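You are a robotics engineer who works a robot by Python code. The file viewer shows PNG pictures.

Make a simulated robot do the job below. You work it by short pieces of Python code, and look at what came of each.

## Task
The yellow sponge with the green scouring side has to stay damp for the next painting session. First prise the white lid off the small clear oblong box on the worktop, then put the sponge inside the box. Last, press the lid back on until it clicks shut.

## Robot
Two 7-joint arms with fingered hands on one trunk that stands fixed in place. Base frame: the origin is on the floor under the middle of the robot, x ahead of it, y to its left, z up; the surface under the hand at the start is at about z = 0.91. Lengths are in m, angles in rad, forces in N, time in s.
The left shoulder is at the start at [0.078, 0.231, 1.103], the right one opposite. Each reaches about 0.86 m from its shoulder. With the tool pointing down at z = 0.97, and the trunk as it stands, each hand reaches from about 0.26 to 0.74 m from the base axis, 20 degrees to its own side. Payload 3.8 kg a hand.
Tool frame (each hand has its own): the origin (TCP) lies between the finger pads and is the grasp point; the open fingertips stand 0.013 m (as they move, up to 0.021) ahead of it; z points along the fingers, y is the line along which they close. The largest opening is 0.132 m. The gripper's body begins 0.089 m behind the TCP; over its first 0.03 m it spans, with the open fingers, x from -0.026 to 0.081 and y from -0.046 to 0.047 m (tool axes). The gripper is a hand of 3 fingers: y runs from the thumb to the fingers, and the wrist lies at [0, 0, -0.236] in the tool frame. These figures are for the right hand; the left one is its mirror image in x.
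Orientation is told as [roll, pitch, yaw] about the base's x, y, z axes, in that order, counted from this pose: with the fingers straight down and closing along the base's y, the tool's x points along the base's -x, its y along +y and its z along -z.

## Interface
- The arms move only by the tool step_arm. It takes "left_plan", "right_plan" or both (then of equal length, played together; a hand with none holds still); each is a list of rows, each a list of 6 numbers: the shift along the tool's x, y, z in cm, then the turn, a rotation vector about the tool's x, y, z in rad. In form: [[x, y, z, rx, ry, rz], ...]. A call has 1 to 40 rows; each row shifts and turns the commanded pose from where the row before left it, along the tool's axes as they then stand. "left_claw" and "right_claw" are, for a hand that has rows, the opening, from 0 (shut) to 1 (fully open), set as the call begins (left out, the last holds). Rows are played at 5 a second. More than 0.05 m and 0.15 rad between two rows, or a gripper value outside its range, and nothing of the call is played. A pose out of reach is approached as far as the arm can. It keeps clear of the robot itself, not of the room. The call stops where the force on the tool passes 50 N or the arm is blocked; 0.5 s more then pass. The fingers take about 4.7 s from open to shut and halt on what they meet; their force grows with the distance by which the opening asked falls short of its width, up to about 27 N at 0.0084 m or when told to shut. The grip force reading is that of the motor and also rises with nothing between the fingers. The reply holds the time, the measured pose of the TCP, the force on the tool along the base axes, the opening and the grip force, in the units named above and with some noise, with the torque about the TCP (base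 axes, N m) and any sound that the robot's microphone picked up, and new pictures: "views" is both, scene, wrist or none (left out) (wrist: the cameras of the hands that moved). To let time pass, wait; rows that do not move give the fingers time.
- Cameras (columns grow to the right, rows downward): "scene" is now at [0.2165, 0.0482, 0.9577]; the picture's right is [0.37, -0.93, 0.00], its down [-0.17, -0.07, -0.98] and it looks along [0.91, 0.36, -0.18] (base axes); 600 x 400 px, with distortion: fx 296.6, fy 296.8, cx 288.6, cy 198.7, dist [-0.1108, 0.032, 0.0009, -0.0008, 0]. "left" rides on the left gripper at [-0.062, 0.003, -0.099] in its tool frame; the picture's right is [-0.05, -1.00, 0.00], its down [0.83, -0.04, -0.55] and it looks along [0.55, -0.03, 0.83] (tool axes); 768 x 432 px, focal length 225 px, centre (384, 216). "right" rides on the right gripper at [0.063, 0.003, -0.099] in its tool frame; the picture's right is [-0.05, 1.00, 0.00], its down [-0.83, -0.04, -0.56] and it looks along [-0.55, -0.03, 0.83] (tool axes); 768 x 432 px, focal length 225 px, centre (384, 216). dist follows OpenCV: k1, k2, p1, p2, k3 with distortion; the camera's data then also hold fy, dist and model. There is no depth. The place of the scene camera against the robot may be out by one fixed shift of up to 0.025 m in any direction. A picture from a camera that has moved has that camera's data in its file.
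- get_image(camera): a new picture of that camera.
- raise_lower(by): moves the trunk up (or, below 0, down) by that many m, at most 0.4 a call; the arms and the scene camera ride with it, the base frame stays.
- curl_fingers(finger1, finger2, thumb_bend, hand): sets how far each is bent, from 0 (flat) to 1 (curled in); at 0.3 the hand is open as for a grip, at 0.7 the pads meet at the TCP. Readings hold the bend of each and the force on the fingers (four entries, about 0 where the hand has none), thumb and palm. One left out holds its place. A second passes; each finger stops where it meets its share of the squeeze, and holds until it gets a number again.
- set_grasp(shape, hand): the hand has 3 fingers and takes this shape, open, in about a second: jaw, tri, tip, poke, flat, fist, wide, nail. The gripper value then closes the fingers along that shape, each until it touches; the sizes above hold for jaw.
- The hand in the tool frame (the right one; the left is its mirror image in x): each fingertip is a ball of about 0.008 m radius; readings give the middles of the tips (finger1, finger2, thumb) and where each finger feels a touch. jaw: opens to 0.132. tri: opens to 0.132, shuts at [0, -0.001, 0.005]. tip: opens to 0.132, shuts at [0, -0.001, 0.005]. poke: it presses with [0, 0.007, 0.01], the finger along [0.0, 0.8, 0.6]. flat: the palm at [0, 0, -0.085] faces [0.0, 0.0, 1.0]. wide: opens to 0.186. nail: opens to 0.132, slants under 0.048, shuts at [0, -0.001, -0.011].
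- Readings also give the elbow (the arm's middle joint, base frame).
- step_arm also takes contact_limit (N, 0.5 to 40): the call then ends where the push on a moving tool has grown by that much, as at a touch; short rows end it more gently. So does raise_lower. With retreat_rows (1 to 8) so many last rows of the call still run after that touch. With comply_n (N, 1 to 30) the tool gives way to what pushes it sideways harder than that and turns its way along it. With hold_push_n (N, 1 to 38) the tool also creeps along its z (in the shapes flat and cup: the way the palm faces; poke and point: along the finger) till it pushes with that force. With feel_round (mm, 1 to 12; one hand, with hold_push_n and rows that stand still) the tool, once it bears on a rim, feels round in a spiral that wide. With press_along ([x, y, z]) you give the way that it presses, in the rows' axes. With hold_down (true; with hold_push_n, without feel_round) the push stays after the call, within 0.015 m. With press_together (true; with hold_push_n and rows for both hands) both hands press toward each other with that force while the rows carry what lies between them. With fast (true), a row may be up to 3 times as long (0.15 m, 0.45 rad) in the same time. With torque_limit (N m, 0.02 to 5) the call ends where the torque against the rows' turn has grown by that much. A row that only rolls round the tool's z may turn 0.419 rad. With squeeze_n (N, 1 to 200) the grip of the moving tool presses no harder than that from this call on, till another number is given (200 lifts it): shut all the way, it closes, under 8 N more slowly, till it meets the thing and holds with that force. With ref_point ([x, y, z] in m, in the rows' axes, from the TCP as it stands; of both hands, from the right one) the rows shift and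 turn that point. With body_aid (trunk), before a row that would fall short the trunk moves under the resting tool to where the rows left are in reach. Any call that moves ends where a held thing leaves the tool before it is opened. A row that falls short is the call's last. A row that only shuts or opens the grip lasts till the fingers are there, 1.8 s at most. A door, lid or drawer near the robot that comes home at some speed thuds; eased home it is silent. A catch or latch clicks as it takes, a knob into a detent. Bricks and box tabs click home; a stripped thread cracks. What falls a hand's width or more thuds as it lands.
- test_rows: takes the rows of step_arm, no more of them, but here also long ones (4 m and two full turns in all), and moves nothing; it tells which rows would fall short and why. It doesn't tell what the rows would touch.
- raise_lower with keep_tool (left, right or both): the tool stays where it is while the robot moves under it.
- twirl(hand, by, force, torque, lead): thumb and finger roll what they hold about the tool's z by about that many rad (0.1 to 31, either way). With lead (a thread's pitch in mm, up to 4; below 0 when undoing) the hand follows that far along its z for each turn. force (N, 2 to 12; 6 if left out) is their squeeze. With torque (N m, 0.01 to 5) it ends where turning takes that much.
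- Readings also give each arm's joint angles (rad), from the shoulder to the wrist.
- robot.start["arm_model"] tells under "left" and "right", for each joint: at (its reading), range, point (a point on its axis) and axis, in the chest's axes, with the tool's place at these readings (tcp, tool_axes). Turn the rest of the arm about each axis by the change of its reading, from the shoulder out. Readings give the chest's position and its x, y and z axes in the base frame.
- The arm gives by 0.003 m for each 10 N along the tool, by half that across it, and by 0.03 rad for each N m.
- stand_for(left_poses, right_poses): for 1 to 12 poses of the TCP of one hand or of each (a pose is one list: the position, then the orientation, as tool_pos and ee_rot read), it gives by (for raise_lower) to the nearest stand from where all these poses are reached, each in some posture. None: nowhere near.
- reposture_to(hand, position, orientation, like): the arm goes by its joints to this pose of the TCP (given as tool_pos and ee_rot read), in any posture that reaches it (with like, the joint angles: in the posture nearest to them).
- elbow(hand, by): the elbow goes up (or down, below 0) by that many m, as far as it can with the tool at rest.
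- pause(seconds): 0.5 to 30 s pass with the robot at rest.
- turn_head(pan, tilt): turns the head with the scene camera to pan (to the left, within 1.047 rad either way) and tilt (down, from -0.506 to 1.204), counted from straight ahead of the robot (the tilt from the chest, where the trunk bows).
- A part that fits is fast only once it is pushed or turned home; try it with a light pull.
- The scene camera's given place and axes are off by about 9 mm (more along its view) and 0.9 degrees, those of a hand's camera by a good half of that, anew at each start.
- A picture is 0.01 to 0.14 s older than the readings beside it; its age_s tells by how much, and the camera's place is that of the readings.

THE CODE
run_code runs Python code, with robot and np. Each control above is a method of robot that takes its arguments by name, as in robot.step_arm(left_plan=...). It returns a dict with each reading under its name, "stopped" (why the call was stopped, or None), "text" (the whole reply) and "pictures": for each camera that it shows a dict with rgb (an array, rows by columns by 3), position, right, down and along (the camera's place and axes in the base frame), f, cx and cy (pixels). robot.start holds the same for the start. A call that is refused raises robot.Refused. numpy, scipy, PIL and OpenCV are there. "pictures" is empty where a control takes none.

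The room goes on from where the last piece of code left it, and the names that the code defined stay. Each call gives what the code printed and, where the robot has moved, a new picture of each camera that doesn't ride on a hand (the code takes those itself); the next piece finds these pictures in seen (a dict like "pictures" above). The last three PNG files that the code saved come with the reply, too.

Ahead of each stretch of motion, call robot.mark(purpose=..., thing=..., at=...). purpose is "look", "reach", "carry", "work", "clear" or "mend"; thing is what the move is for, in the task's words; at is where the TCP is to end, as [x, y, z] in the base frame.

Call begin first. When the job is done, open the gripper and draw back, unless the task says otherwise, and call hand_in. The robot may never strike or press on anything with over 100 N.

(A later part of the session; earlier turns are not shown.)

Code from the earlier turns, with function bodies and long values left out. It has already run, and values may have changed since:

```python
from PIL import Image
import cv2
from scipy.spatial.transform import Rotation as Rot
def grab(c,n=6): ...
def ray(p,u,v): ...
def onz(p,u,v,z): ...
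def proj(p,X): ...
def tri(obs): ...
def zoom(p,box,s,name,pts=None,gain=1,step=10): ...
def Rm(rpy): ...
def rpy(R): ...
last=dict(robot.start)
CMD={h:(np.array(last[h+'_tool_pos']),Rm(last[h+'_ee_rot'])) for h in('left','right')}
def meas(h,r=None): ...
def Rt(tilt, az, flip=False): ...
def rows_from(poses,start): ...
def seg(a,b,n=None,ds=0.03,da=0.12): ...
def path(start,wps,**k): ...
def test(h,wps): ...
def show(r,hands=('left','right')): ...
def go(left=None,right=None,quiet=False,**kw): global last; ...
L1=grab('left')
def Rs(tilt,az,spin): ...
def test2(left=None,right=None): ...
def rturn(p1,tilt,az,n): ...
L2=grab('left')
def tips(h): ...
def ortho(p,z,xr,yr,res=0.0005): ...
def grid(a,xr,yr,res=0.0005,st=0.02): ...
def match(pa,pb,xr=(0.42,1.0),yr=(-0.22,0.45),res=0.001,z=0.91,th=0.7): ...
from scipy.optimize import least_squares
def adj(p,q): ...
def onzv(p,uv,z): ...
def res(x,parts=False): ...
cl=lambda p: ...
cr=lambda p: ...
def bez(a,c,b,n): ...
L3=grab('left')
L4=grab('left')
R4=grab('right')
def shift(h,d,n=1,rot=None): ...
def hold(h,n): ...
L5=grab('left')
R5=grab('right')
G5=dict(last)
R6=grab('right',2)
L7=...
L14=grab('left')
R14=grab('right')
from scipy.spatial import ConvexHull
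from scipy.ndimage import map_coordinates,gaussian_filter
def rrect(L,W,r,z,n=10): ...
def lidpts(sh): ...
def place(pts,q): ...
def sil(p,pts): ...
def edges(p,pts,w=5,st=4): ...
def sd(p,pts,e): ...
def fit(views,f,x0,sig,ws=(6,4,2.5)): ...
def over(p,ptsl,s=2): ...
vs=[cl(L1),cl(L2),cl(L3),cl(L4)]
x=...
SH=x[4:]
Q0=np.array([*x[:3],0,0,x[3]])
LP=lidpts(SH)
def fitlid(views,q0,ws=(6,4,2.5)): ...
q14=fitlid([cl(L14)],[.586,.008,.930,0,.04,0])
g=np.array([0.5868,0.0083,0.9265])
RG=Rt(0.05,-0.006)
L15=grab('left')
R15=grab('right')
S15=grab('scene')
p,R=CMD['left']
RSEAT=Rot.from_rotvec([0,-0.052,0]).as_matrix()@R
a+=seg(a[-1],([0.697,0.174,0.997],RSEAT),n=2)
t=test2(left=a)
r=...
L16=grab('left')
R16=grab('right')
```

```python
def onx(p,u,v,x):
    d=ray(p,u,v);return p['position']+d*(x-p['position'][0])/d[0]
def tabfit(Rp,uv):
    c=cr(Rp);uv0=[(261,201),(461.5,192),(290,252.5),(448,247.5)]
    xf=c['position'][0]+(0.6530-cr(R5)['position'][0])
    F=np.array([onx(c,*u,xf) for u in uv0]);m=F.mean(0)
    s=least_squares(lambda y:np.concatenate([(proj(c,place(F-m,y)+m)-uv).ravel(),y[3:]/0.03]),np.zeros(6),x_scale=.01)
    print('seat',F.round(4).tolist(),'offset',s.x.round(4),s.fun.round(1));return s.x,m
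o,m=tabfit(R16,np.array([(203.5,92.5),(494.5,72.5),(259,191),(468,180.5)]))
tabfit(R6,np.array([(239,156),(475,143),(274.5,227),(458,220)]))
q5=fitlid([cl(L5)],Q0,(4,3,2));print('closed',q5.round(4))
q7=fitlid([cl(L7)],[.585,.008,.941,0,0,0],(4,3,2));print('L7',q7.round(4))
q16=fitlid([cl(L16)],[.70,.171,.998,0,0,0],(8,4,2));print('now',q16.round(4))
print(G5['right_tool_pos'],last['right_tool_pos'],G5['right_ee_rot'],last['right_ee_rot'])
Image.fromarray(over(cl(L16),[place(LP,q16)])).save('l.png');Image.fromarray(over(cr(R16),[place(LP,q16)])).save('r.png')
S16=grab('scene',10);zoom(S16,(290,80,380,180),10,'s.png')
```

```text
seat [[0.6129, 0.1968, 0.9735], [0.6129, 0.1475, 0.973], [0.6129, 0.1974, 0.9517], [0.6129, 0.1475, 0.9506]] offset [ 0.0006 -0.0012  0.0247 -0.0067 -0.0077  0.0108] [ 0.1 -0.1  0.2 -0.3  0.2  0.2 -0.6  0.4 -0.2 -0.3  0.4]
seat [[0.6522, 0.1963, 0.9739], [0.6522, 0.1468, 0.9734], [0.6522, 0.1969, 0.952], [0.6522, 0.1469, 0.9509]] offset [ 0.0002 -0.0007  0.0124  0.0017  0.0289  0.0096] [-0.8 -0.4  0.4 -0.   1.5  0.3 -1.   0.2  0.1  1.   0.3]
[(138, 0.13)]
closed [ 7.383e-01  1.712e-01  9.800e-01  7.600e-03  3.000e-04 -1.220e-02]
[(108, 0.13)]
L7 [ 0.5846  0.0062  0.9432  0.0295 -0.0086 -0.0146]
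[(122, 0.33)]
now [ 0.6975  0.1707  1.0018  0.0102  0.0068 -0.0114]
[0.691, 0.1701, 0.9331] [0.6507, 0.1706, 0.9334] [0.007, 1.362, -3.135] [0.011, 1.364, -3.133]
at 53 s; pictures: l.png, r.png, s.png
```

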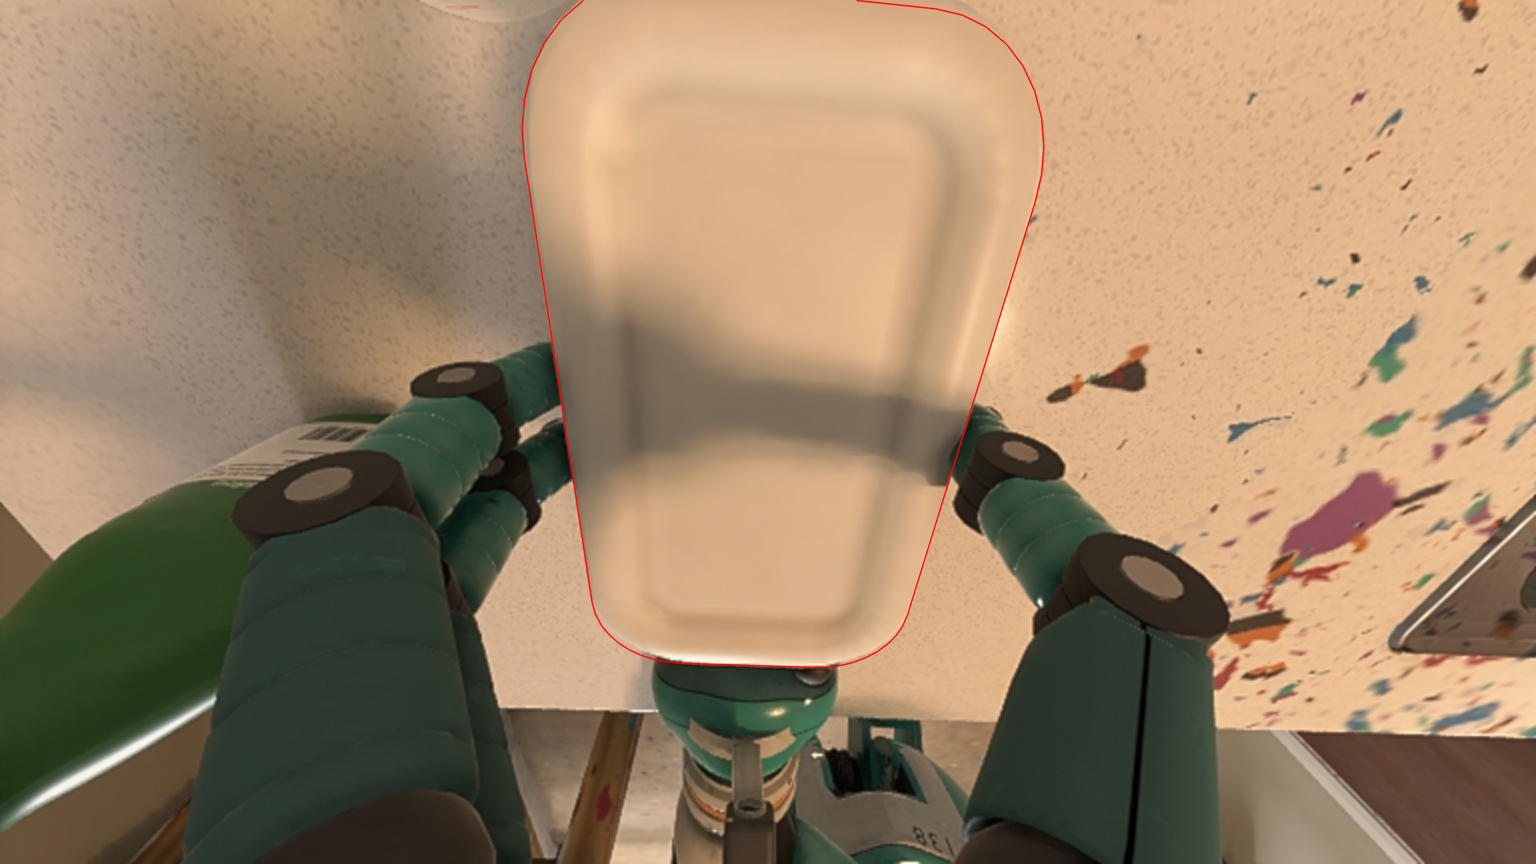

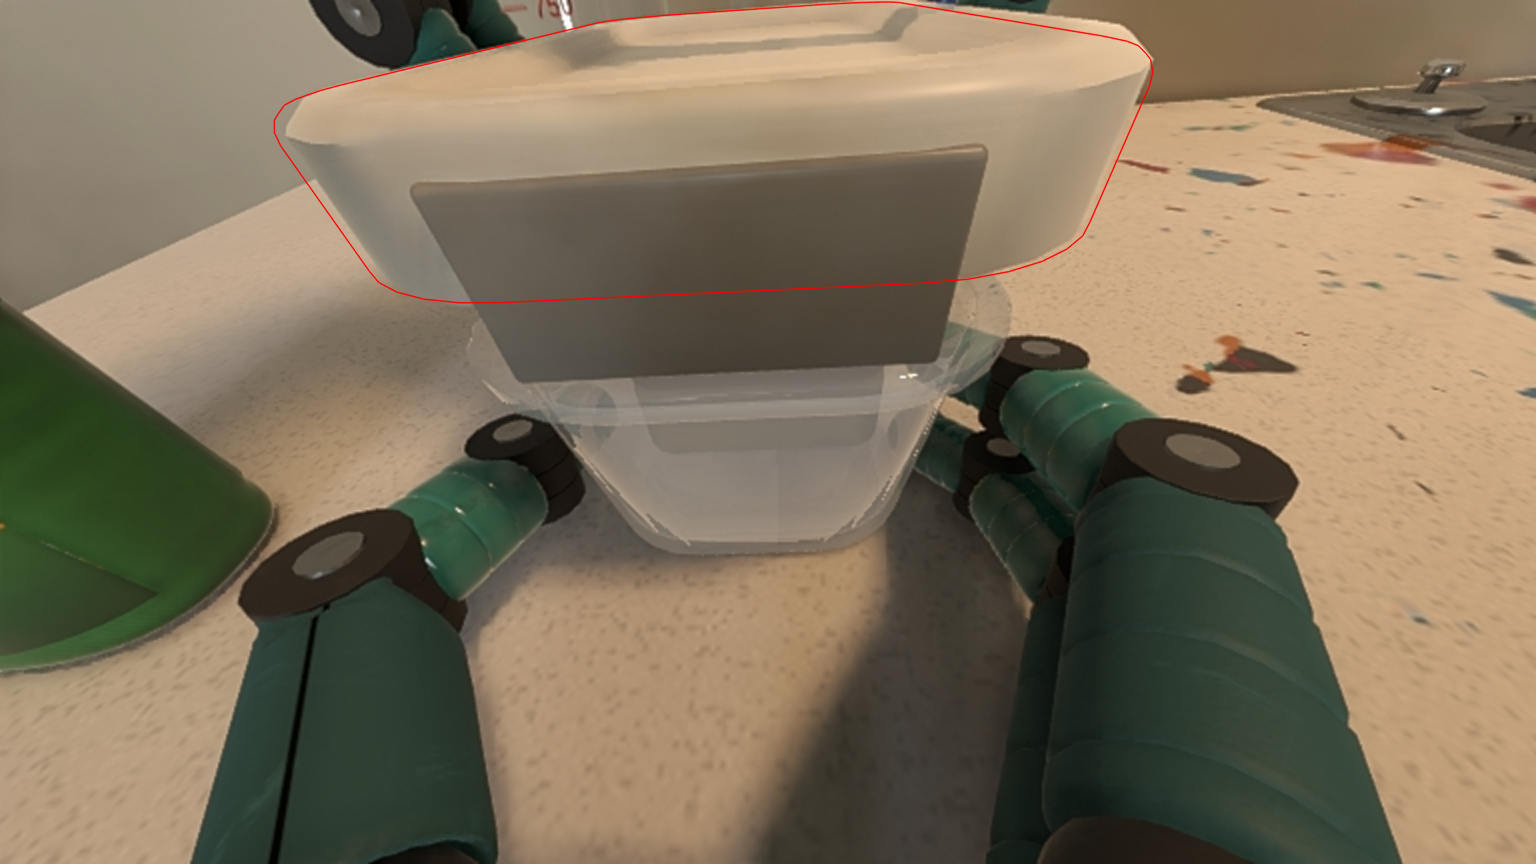

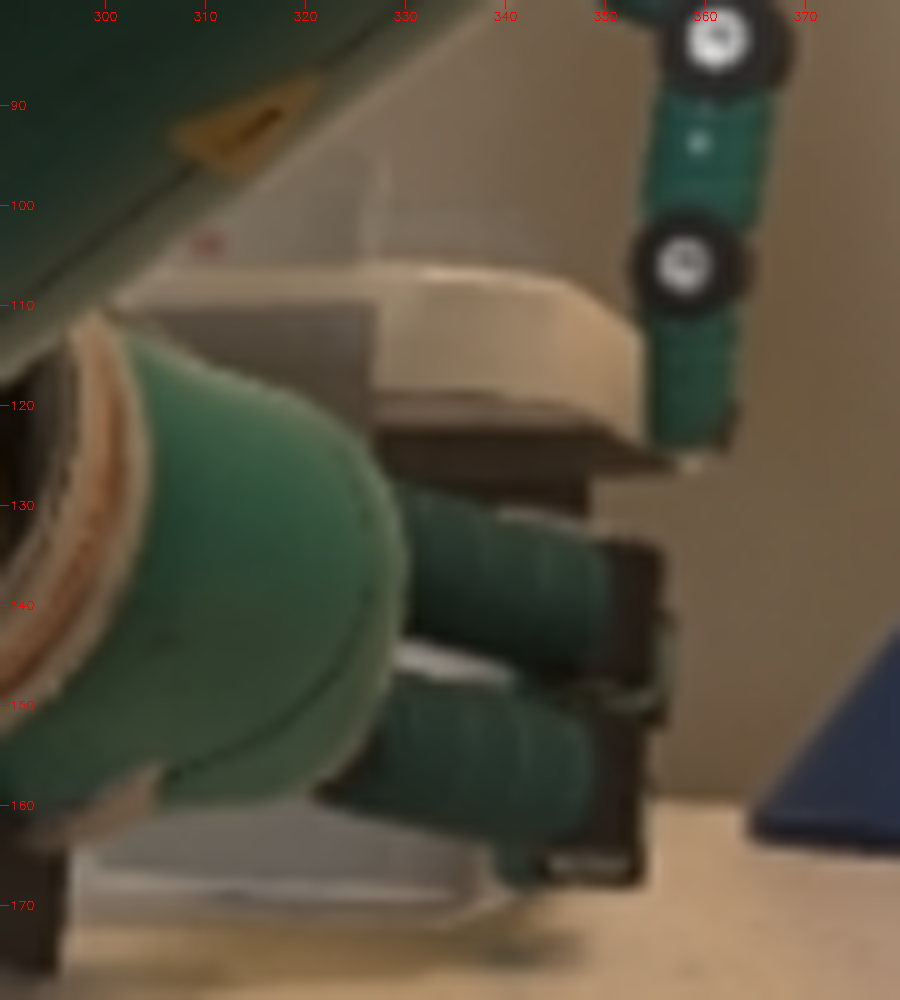

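```python
CMD['left']=meas('left')
a=shift('left',[-0.0004,0.0011,-0.004],rot=[0,-0.007,0])
a+=seg(a[-1],(a[-1][0]+[0,0,-0.0205],a[-1][1]),n=7)
r=go(left=a,contact_limit=4);show(r,('right',))
L17=grab('left',3);R17=grab('right',3)
Image.fromarray(L17['rgb']).save('l.png')
zoom(R17,(140,0,600,300),3,'r.png',step=20)
```

```text
t 55.1 stopped: None
left tool_pos=[0.6983, 0.1726, 0.972] ee_rot=[0.001, -0.102, 0.001] contact_force=[-0.6, -0.3, 1.6] moment=[0.09, -0.04, 0.01] gripper_width=0.0869 finger_force=26.8 finger forces=[13.8, 13.7, 0.1, 0.1, 27.8, 0.0]
  > left_touch: [[-0.0112, 0.0464, 0.0051], [0.0126, 0.0463, 0.0055], [0.0001, -0.0507, 0.0012]]
  > right_touch: [[0.0118, 0.0381, 0.0058], [-0.0111, 0.0361, 0.0051], [-0.0001, -0.0392, 0.0048]]
  > left joints allow a turn about the tool's z of: [1.92, -4.189]
t 55.1 stopped: None
right tool_pos=[0.6508, 0.1706, 0.9333] ee_rot=[0.017, 1.364, -3.127] contact_force=[1.3, -0.2, -0.1] moment=[-0.06, 0.0, 0.0] gripper_width=0.069 finger_force=26.7 finger forces=[13.4, 13.8, 0.1, 0.1, 27.8, 0.1]
  > left_touch: [[-0.0112, 0.0464, 0.0051], [0.0126, 0.0463, 0.0055], [0.0001, -0.0507, 0.0012]]
  > right_touch: [[0.0118, 0.0381, 0.0058], [-0.0111, 0.0361, 0.0051], [-0.0001, -0.0392, 0.0048]]
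  > left joints allow a turn about the tool's z of: [1.92, -4.189]
at 55 s; pictures: scene, l.png, r.png
```

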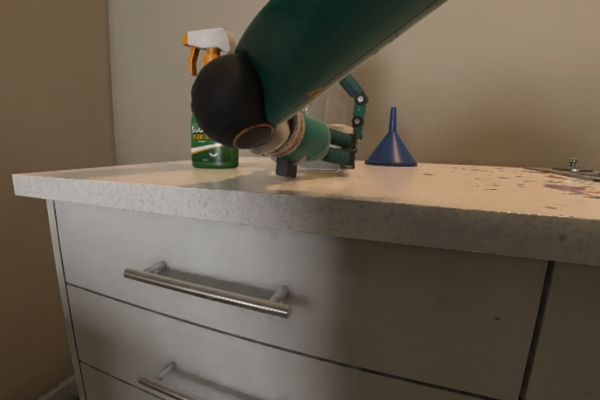

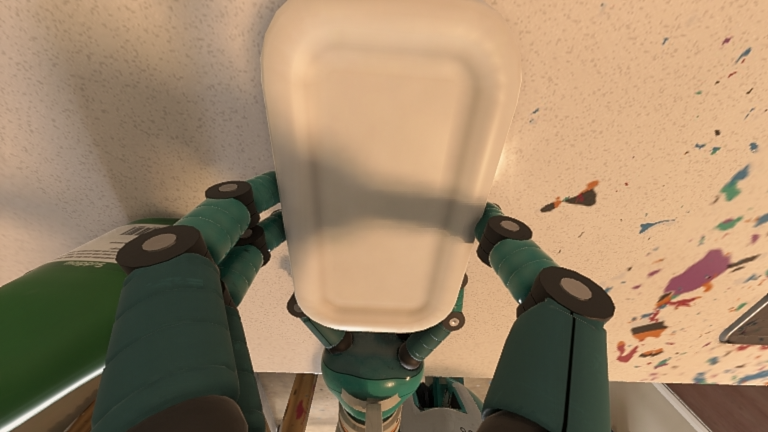

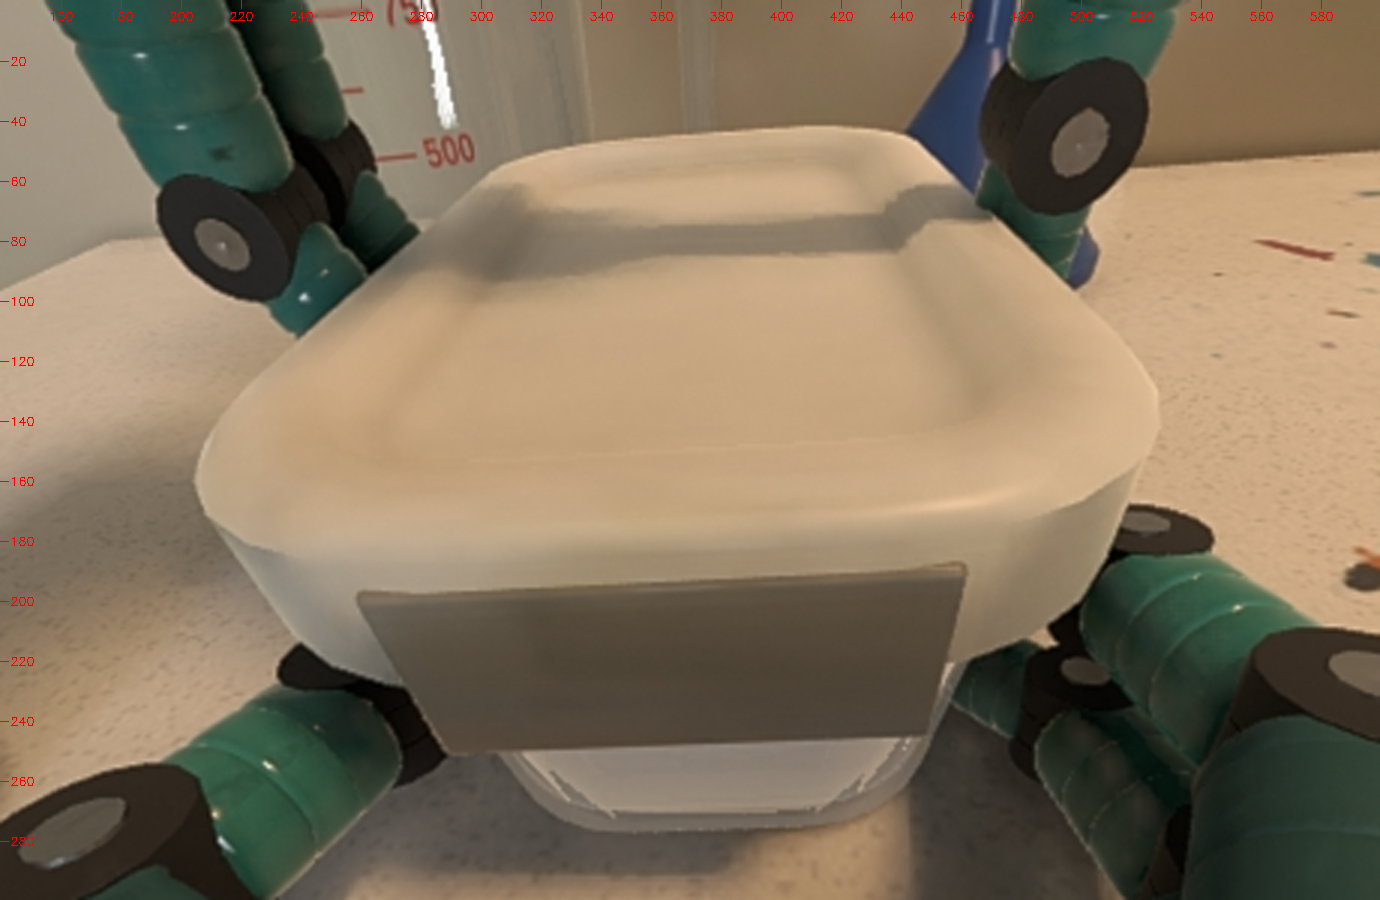

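```python
robot.mark(purpose='work',thing='white lid',at=[0.698,0.1726,0.970])
r=go(left=shift('left',[0,0,-0.007],n=6),contact_limit=28);show(r,('right',))
L18=grab('left',3);R18=grab('right',3)
Image.fromarray(L18['rgb']).save('l.png')
zoom(R18,(140,0,600,300),3,'r.png',step=20)
```

```text
t 56.6 stopped: None
left tool_pos=[0.6974, 0.1732, 0.9688] ee_rot=[0.0, -0.104, 0.0] contact_force=[-2.3, -0.5, 12.0] moment=[0.11, 0.0, 0.03] gripper_width=0.0869 finger_force=26.6 finger forces=[14.0, 13.9, 0.0, 0.1, 28.4, 0.0]
  > left_touch: [[-0.0112, 0.0475, 0.0048], [0.0118, 0.0466, 0.0047], [0.0, -0.0506, 0.0002]]
  > right_touch: [[0.0123, 0.0378, 0.0049], [-0.0105, 0.0368, 0.0046], [-0.0001, -0.0389, 0.0041]]
  > left joints allow a turn about the tool's z of: [1.92, -4.189]
  > heard: snap
t 56.6 stopped: None
right tool_pos=[0.6507, 0.1705, 0.9333] ee_rot=[0.015, 1.363, -3.128] contact_force=[2.7, 0.4, 1.5] moment=[-0.08, -0.03, -0.01] gripper_width=0.069 finger_force=26.6 finger forces=[13.3, 13.8, 0.1, 0.1, 28.2, 0.1]
  > left_touch: [[-0.0112, 0.0475, 0.0048], [0.0118, 0.0466, 0.0047], [0.0, -0.0506, 0.0002]]
  > right_touch: [[0.0123, 0.0378, 0.0049], [-0.0105, 0.0368, 0.0046], [-0.0001, -0.0389, 0.0041]]
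  > left joints allow a turn about the tool's z of: [1.92, -4.189]
  > heard: snap
at 57 s; pictures: scene, l.png, r.png
```

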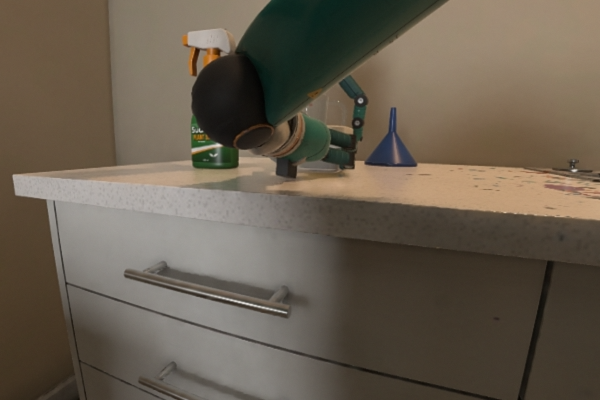

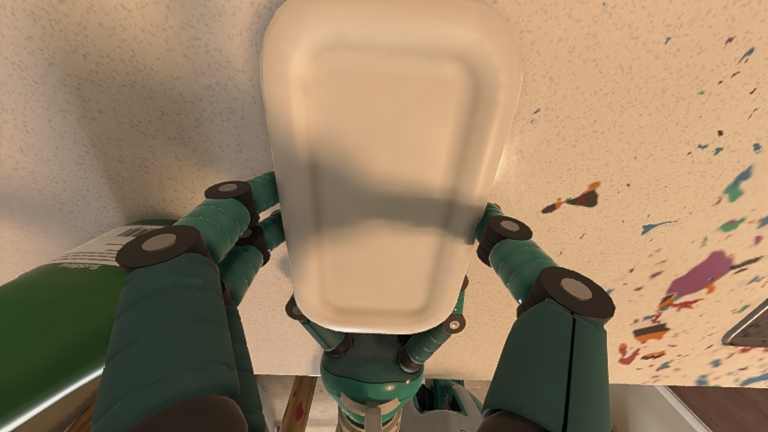

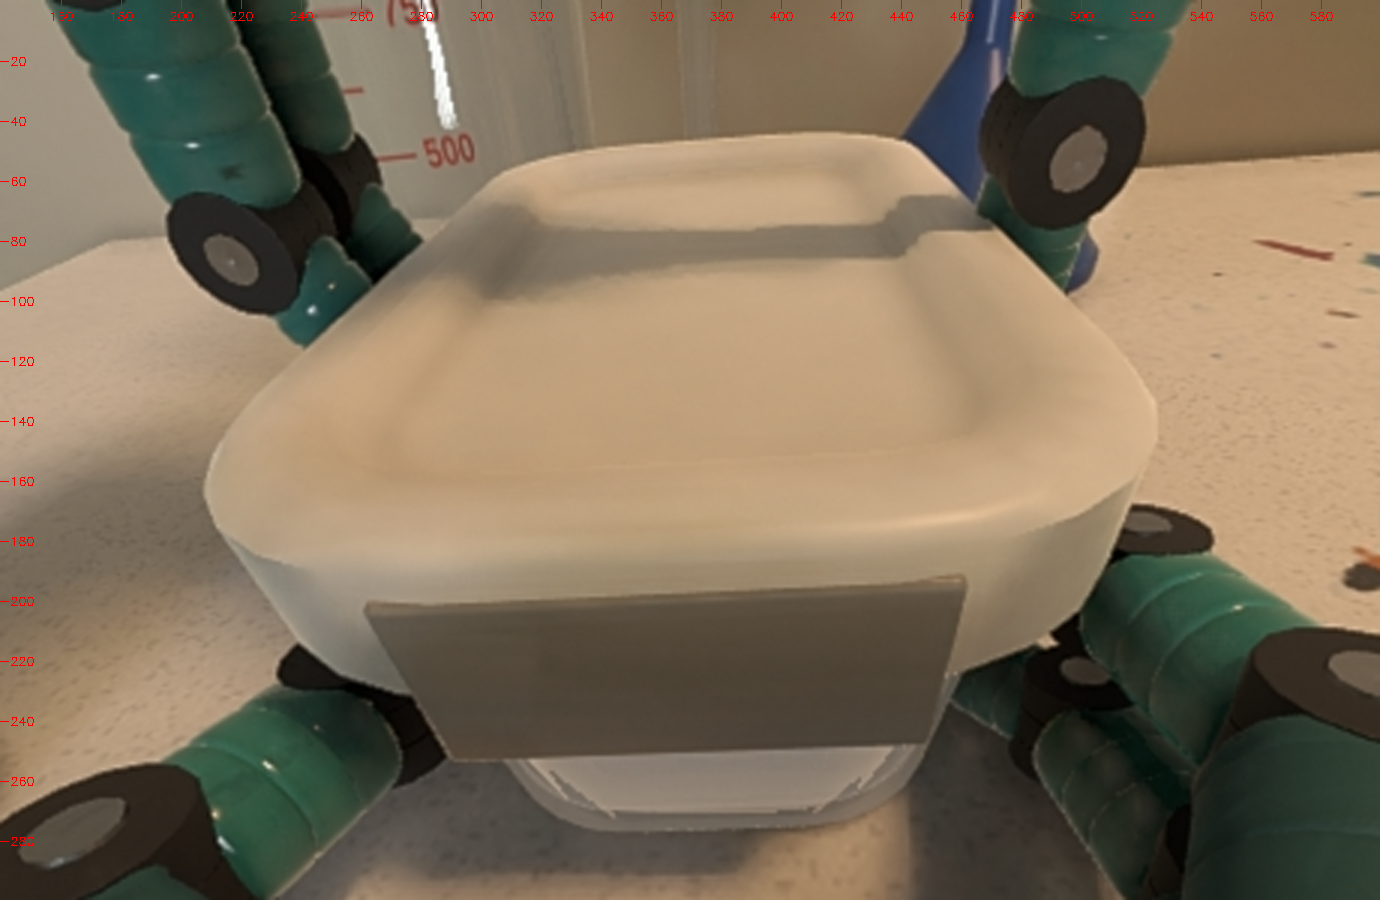

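```python
robot.mark(purpose='work',thing='white lid',at=[0.698,0.1726,0.971])
a=shift('left',[0,0,0.0056],n=4)
r=go(left=a+[a[-1]]*2);show(r,('right',));print(r.get('left_mean force'),r.get('right_mean force'))
R19=grab('right',3)
zoom(R19,(140,0,600,300),3,'r.png',step=20)
```

```text
t 57.9 stopped: None
left tool_pos=[0.6983, 0.1738, 0.9696] ee_rot=[0.004, -0.1, 0.001] contact_force=[-2.4, -0.5, 2.0] moment=[0.07, -0.02, 0.03] gripper_width=0.0869 finger_force=27.2 finger forces=[13.9, 13.9, 0.1, 0.0, 28.4, 0.0]
  > left_touch: [[-0.011, 0.0469, 0.0051], [0.0118, 0.0473, 0.0041], [0.0003, -0.0507, 0.001]]
  > right_touch: [[0.0122, 0.0378, 0.0047], [-0.0112, 0.0368, 0.005], [0.0003, -0.039, 0.0042]]
  > left joints allow a turn about the tool's z of: [1.92, -4.189]
t 57.9 stopped: None
right tool_pos=[0.6509, 0.1706, 0.9336] ee_rot=[0.015, 1.363, -3.128] contact_force=[2.4, 0.8, -0.6] moment=[-0.08, 0.03, 0.01] gripper_width=0.069 finger_force=26.9 finger forces=[13.3, 13.9, 0.0, 0.0, 27.8, 0.0]
  > left_touch: [[-0.011, 0.0469, 0.0051], [0.0118, 0.0473, 0.0041], [0.0003, -0.0507, 0.001]]
  > right_touch: [[0.0122, 0.0378, 0.0047], [-0.0112, 0.0368, 0.005], [0.0003, -0.039, 0.0042]]
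  > left joints allow a turn about the tool's z of: [1.92, -4.189]
[-2.23, -0.67, 2.63] [0.89, 0.97, -0.2]
at 58 s; pictures: scene, r.png
```

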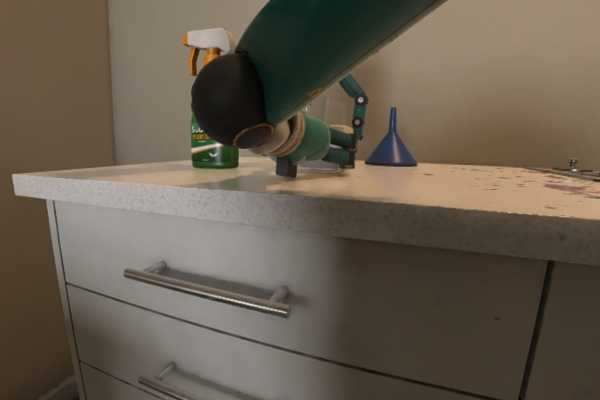

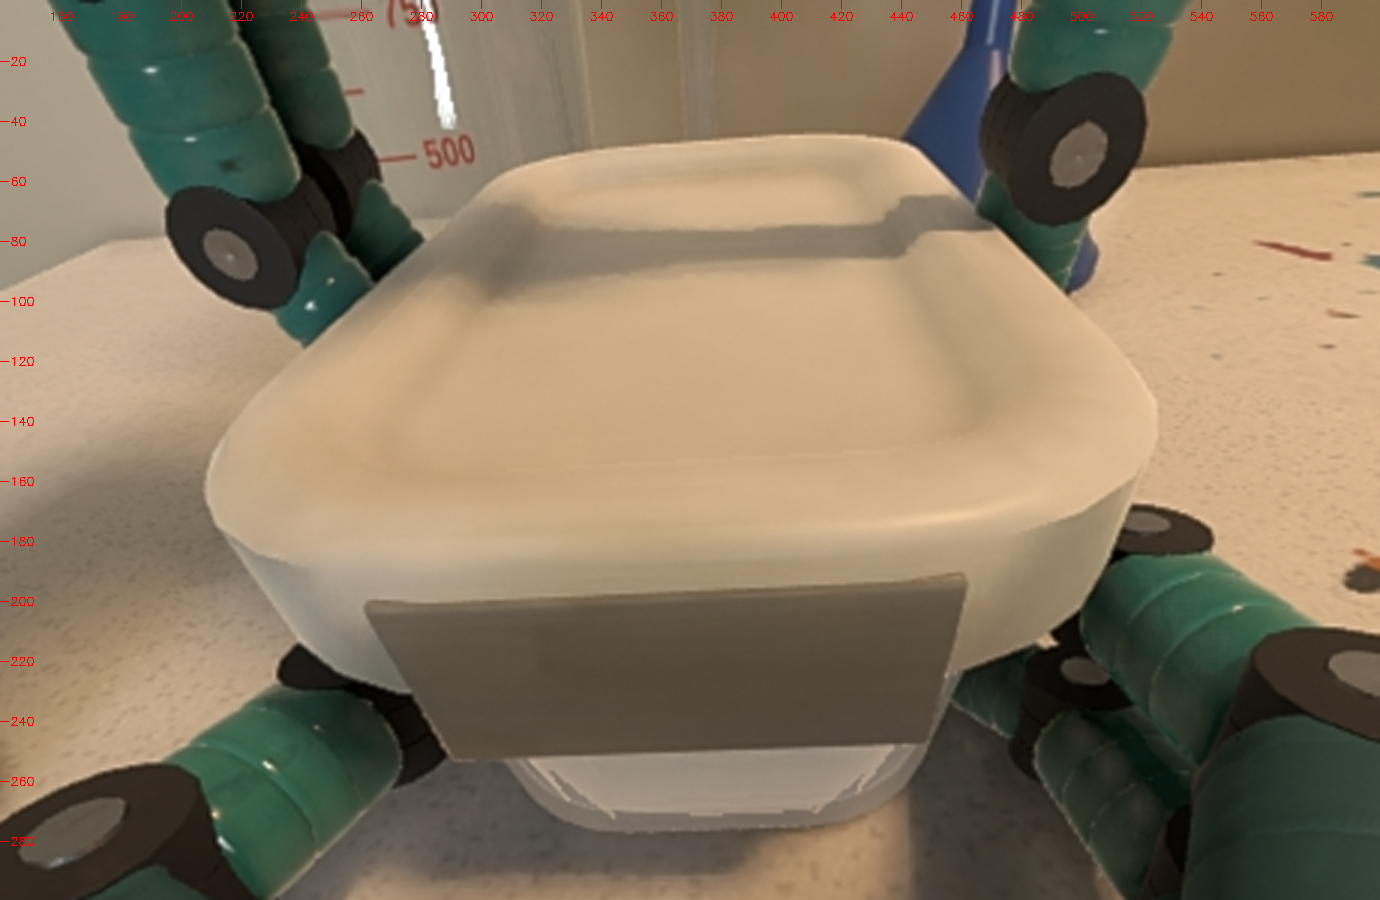

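```python
a=shift('left',[-0.0003,0,0.0026],n=3)
r=go(left=a+[a[-1]]*3);show(r,('right',));print(r.get('left_mean force'),r.get('right_mean force'))
R20=grab('right',3)
zoom(R20,(140,0,600,300),3,'r.png',step=20)
```

```text
t 59.2 stopped: None
left tool_pos=[0.6981, 0.1736, 0.9714] ee_rot=[0.003, -0.1, 0.001] contact_force=[-1.1, -0.3, -1.7] moment=[0.07, 0.01, 0.05] gripper_width=0.0868 finger_force=26.4 finger forces=[14.1, 14.0, 0.0, 0.1, 28.3, 0.0]
  > left_touch: [[-0.011, 0.0477, 0.0052], [0.0119, 0.0463, 0.0056], [-0.0003, -0.0511, 0.0011]]
  > right_touch: [[0.0118, 0.0379, 0.0051], [-0.0103, 0.0356, 0.0051], [-0.0006, -0.0389, 0.004]]
  > left joints allow a turn about the tool's z of: [1.92, -4.189]
t 59.2 stopped: None
right tool_pos=[0.651, 0.1707, 0.9338] ee_rot=[0.017, 1.362, -3.13] contact_force=[1.0, 1.1, 0.1] moment=[-0.05, 0.0, 0.03] gripper_width=0.069 finger_force=27.0 finger forces=[13.4, 13.8, 0.0, 0.0, 27.6, 0.1]
  > left_touch: [[-0.011, 0.0477, 0.0052], [0.0119, 0.0463, 0.0056], [-0.0003, -0.0511, 0.0011]]
  > right_touch: [[0.0118, 0.0379, 0.0051], [-0.0103, 0.0356, 0.0051], [-0.0006, -0.0389, 0.004]]
  > left joints allow a turn about the tool's z of: [1.92, -4.189]
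[-0.09, -0.43, -1.8] [0.15, 0.41, 0.34]
at 59 s; pictures: scene, r.png
```

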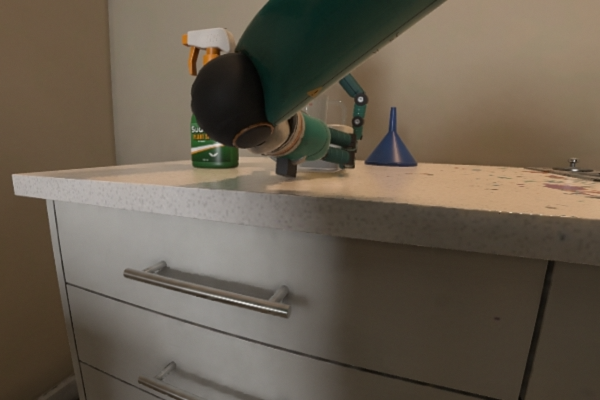

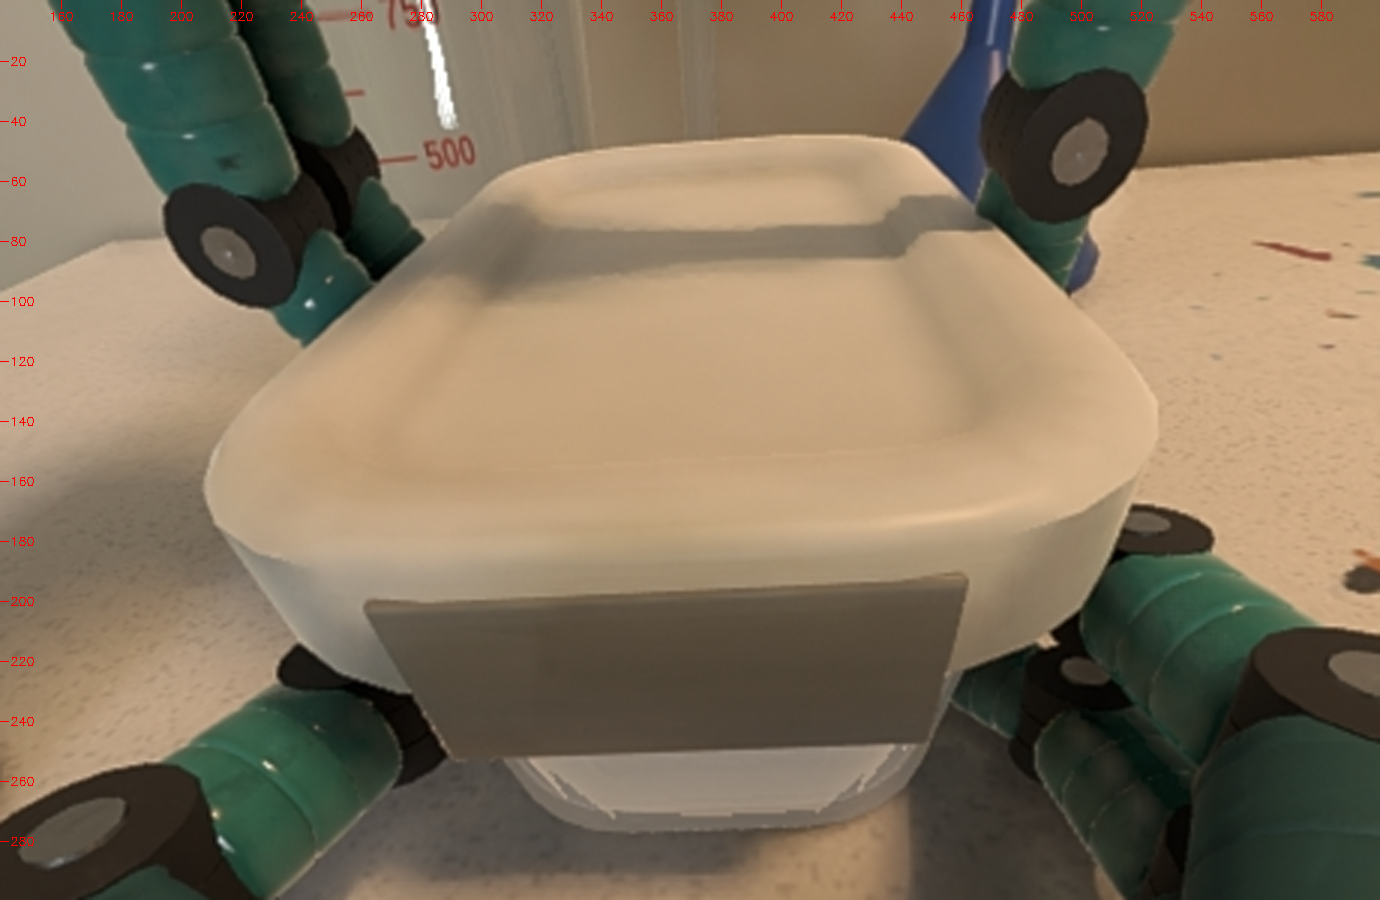

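```python
CMD['left']=meas('left');CMD['right']=meas('right')
robot.mark(purpose='clear',thing='clear box with white lid',at=[0.65,0.178,1.10])
p,R=CMD['left']
a=shift('left',[0,0,-0.0006])*6
a+=seg(a[-1],(p+[-0.002,0,0.035],R),n=3)
a+=bez(a[-1],[0.69,0.175,1.06],([0.65,0.178,1.10],Rt(0.4,0)),7)
p,R=CMD['right']
b=hold('right',6)+seg(CMD['right'],(p+[-0.066,0,0.008],R),n=5)
b+=bez(b[-1],[0.555,0.16,1.0],([0.565,0.03,1.04],Rt(1.1,0.3,True)),8)
t=test2(left=a,right=b);print(t)
if t.startswith('every'): r=go(left=a,right=b,left_claw=0.92,right_claw=0.82)
L21=grab('left',3);R21=grab('right',3);S21=grab('scene')
Image.fromarray(L21['rgb']).save('l.png');Image.fromarray(R21['rgb']).save('r.png');zoom(S21,(260,90,420,190),8,'s.png')
print(fitlid([cl(L21)],[.698,.172,.979,0,0,0]).round(4))
```

```text
every row is in reach
left fingertips at the last pose, as now bent (base frame): [[0.663, 0.23, 1.101], [0.641, 0.23, 1.091], [0.651, 0.122, 1.097]]
right fingertips at the last pose, as now bent (base frame): [[0.588, -0.009, 1.048], [0.577, -0.01, 1.027], [0.555, 0.073, 1.038]]
t 64.7 stopped: None
left tool_pos=[0.6496, 0.1784, 1.1005] ee_rot=[-0.001, -0.405, 0.0] contact_force=[0.4, 0.2, 0.0] moment=[-0.02, 0.03, 0.02] gripper_width=0.1209 finger_force=0.0 finger forces=[0.1, 0.0, 0.0, 0.1, 0.0, 0.0]
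right tool_pos=[0.5653, 0.0301, 1.0402] ee_rot=[-0.001, 1.101, -2.835] contact_force=[-0.3, 0.1, -1.2] moment=[0.01, 0.0, -0.04] gripper_width=0.1079 finger_force=0.1 finger forces=[0.0, 0.1, 0.0, 0.0, 0.0, 0.0]
  > left joints allow a turn about the tool's z of: [2.094, -3.84]
  > right joints allow a turn about the tool's z of: [3.665, -3.665]
[(87, 0.24)]
[ 0.6983  0.172   0.9778  0.0182 -0.0106 -0.0108]
at 65 s; pictures: scene, l.png, r.png, s.png
```

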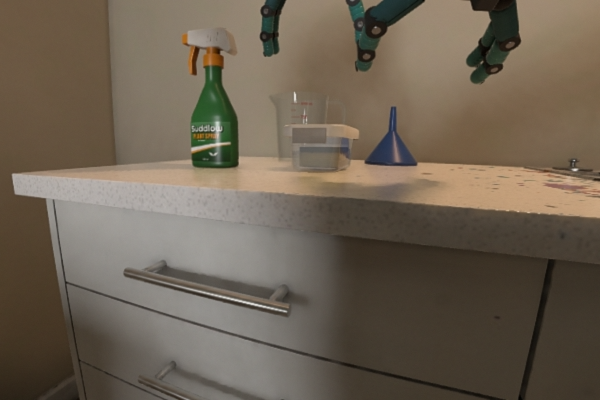

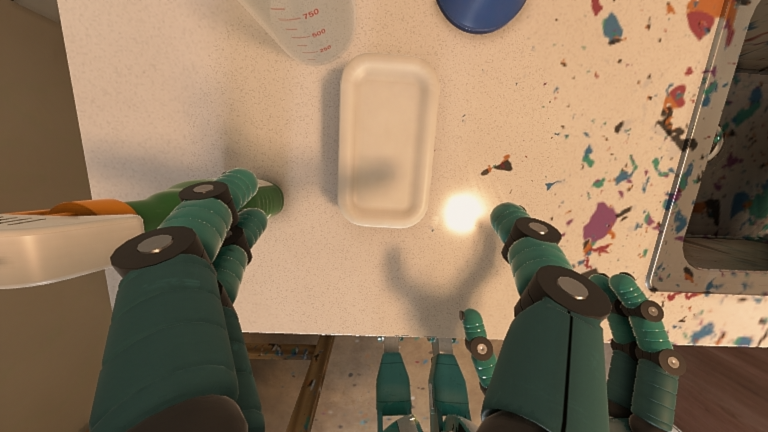

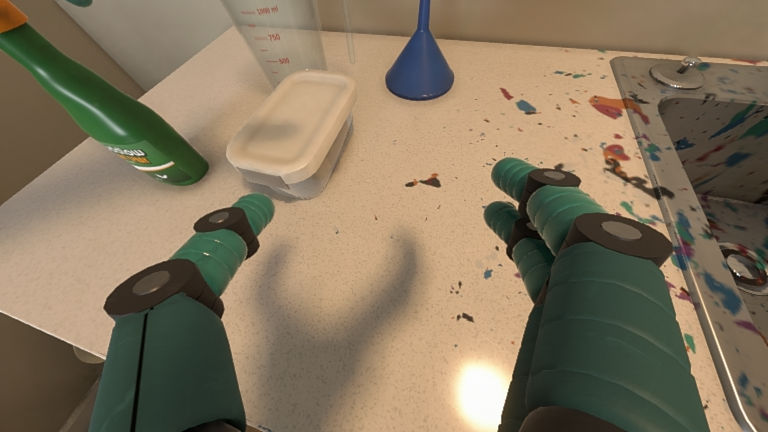

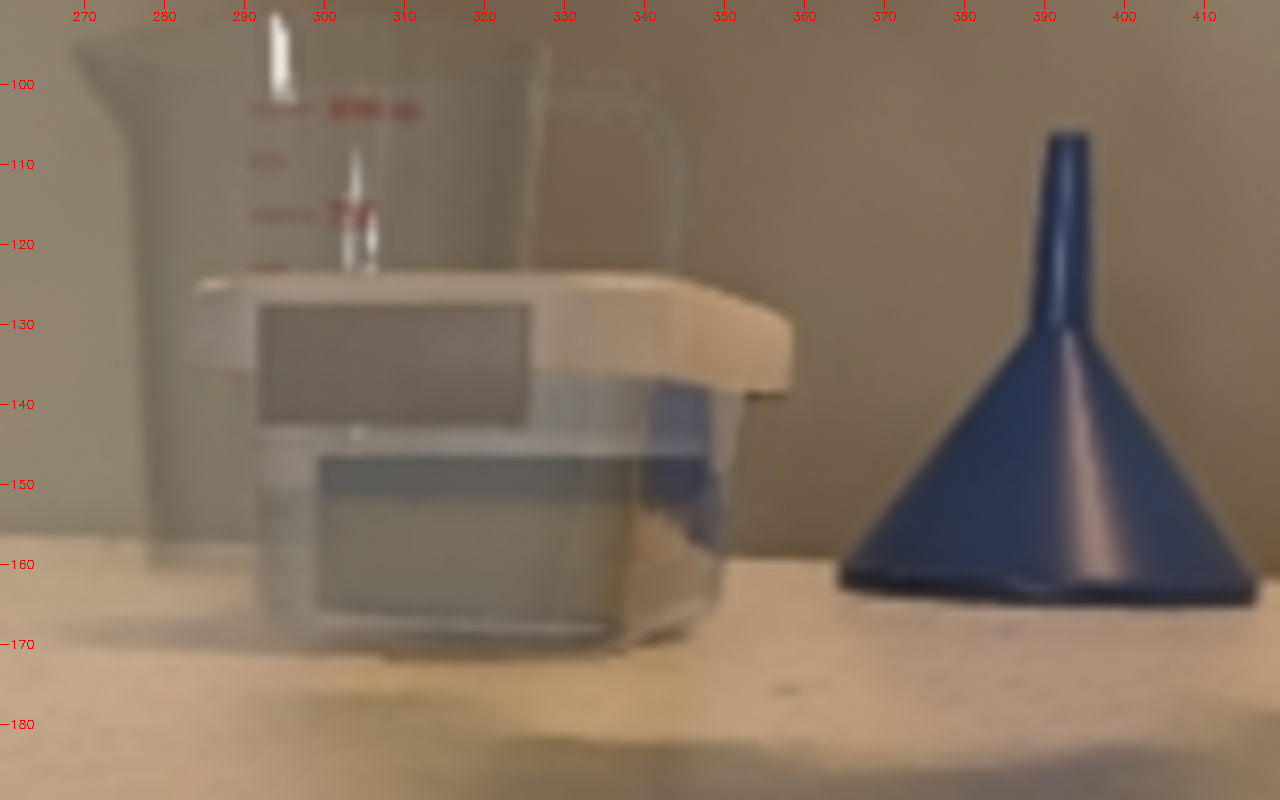

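Request:
hand_in()

```text
Handed in.
```

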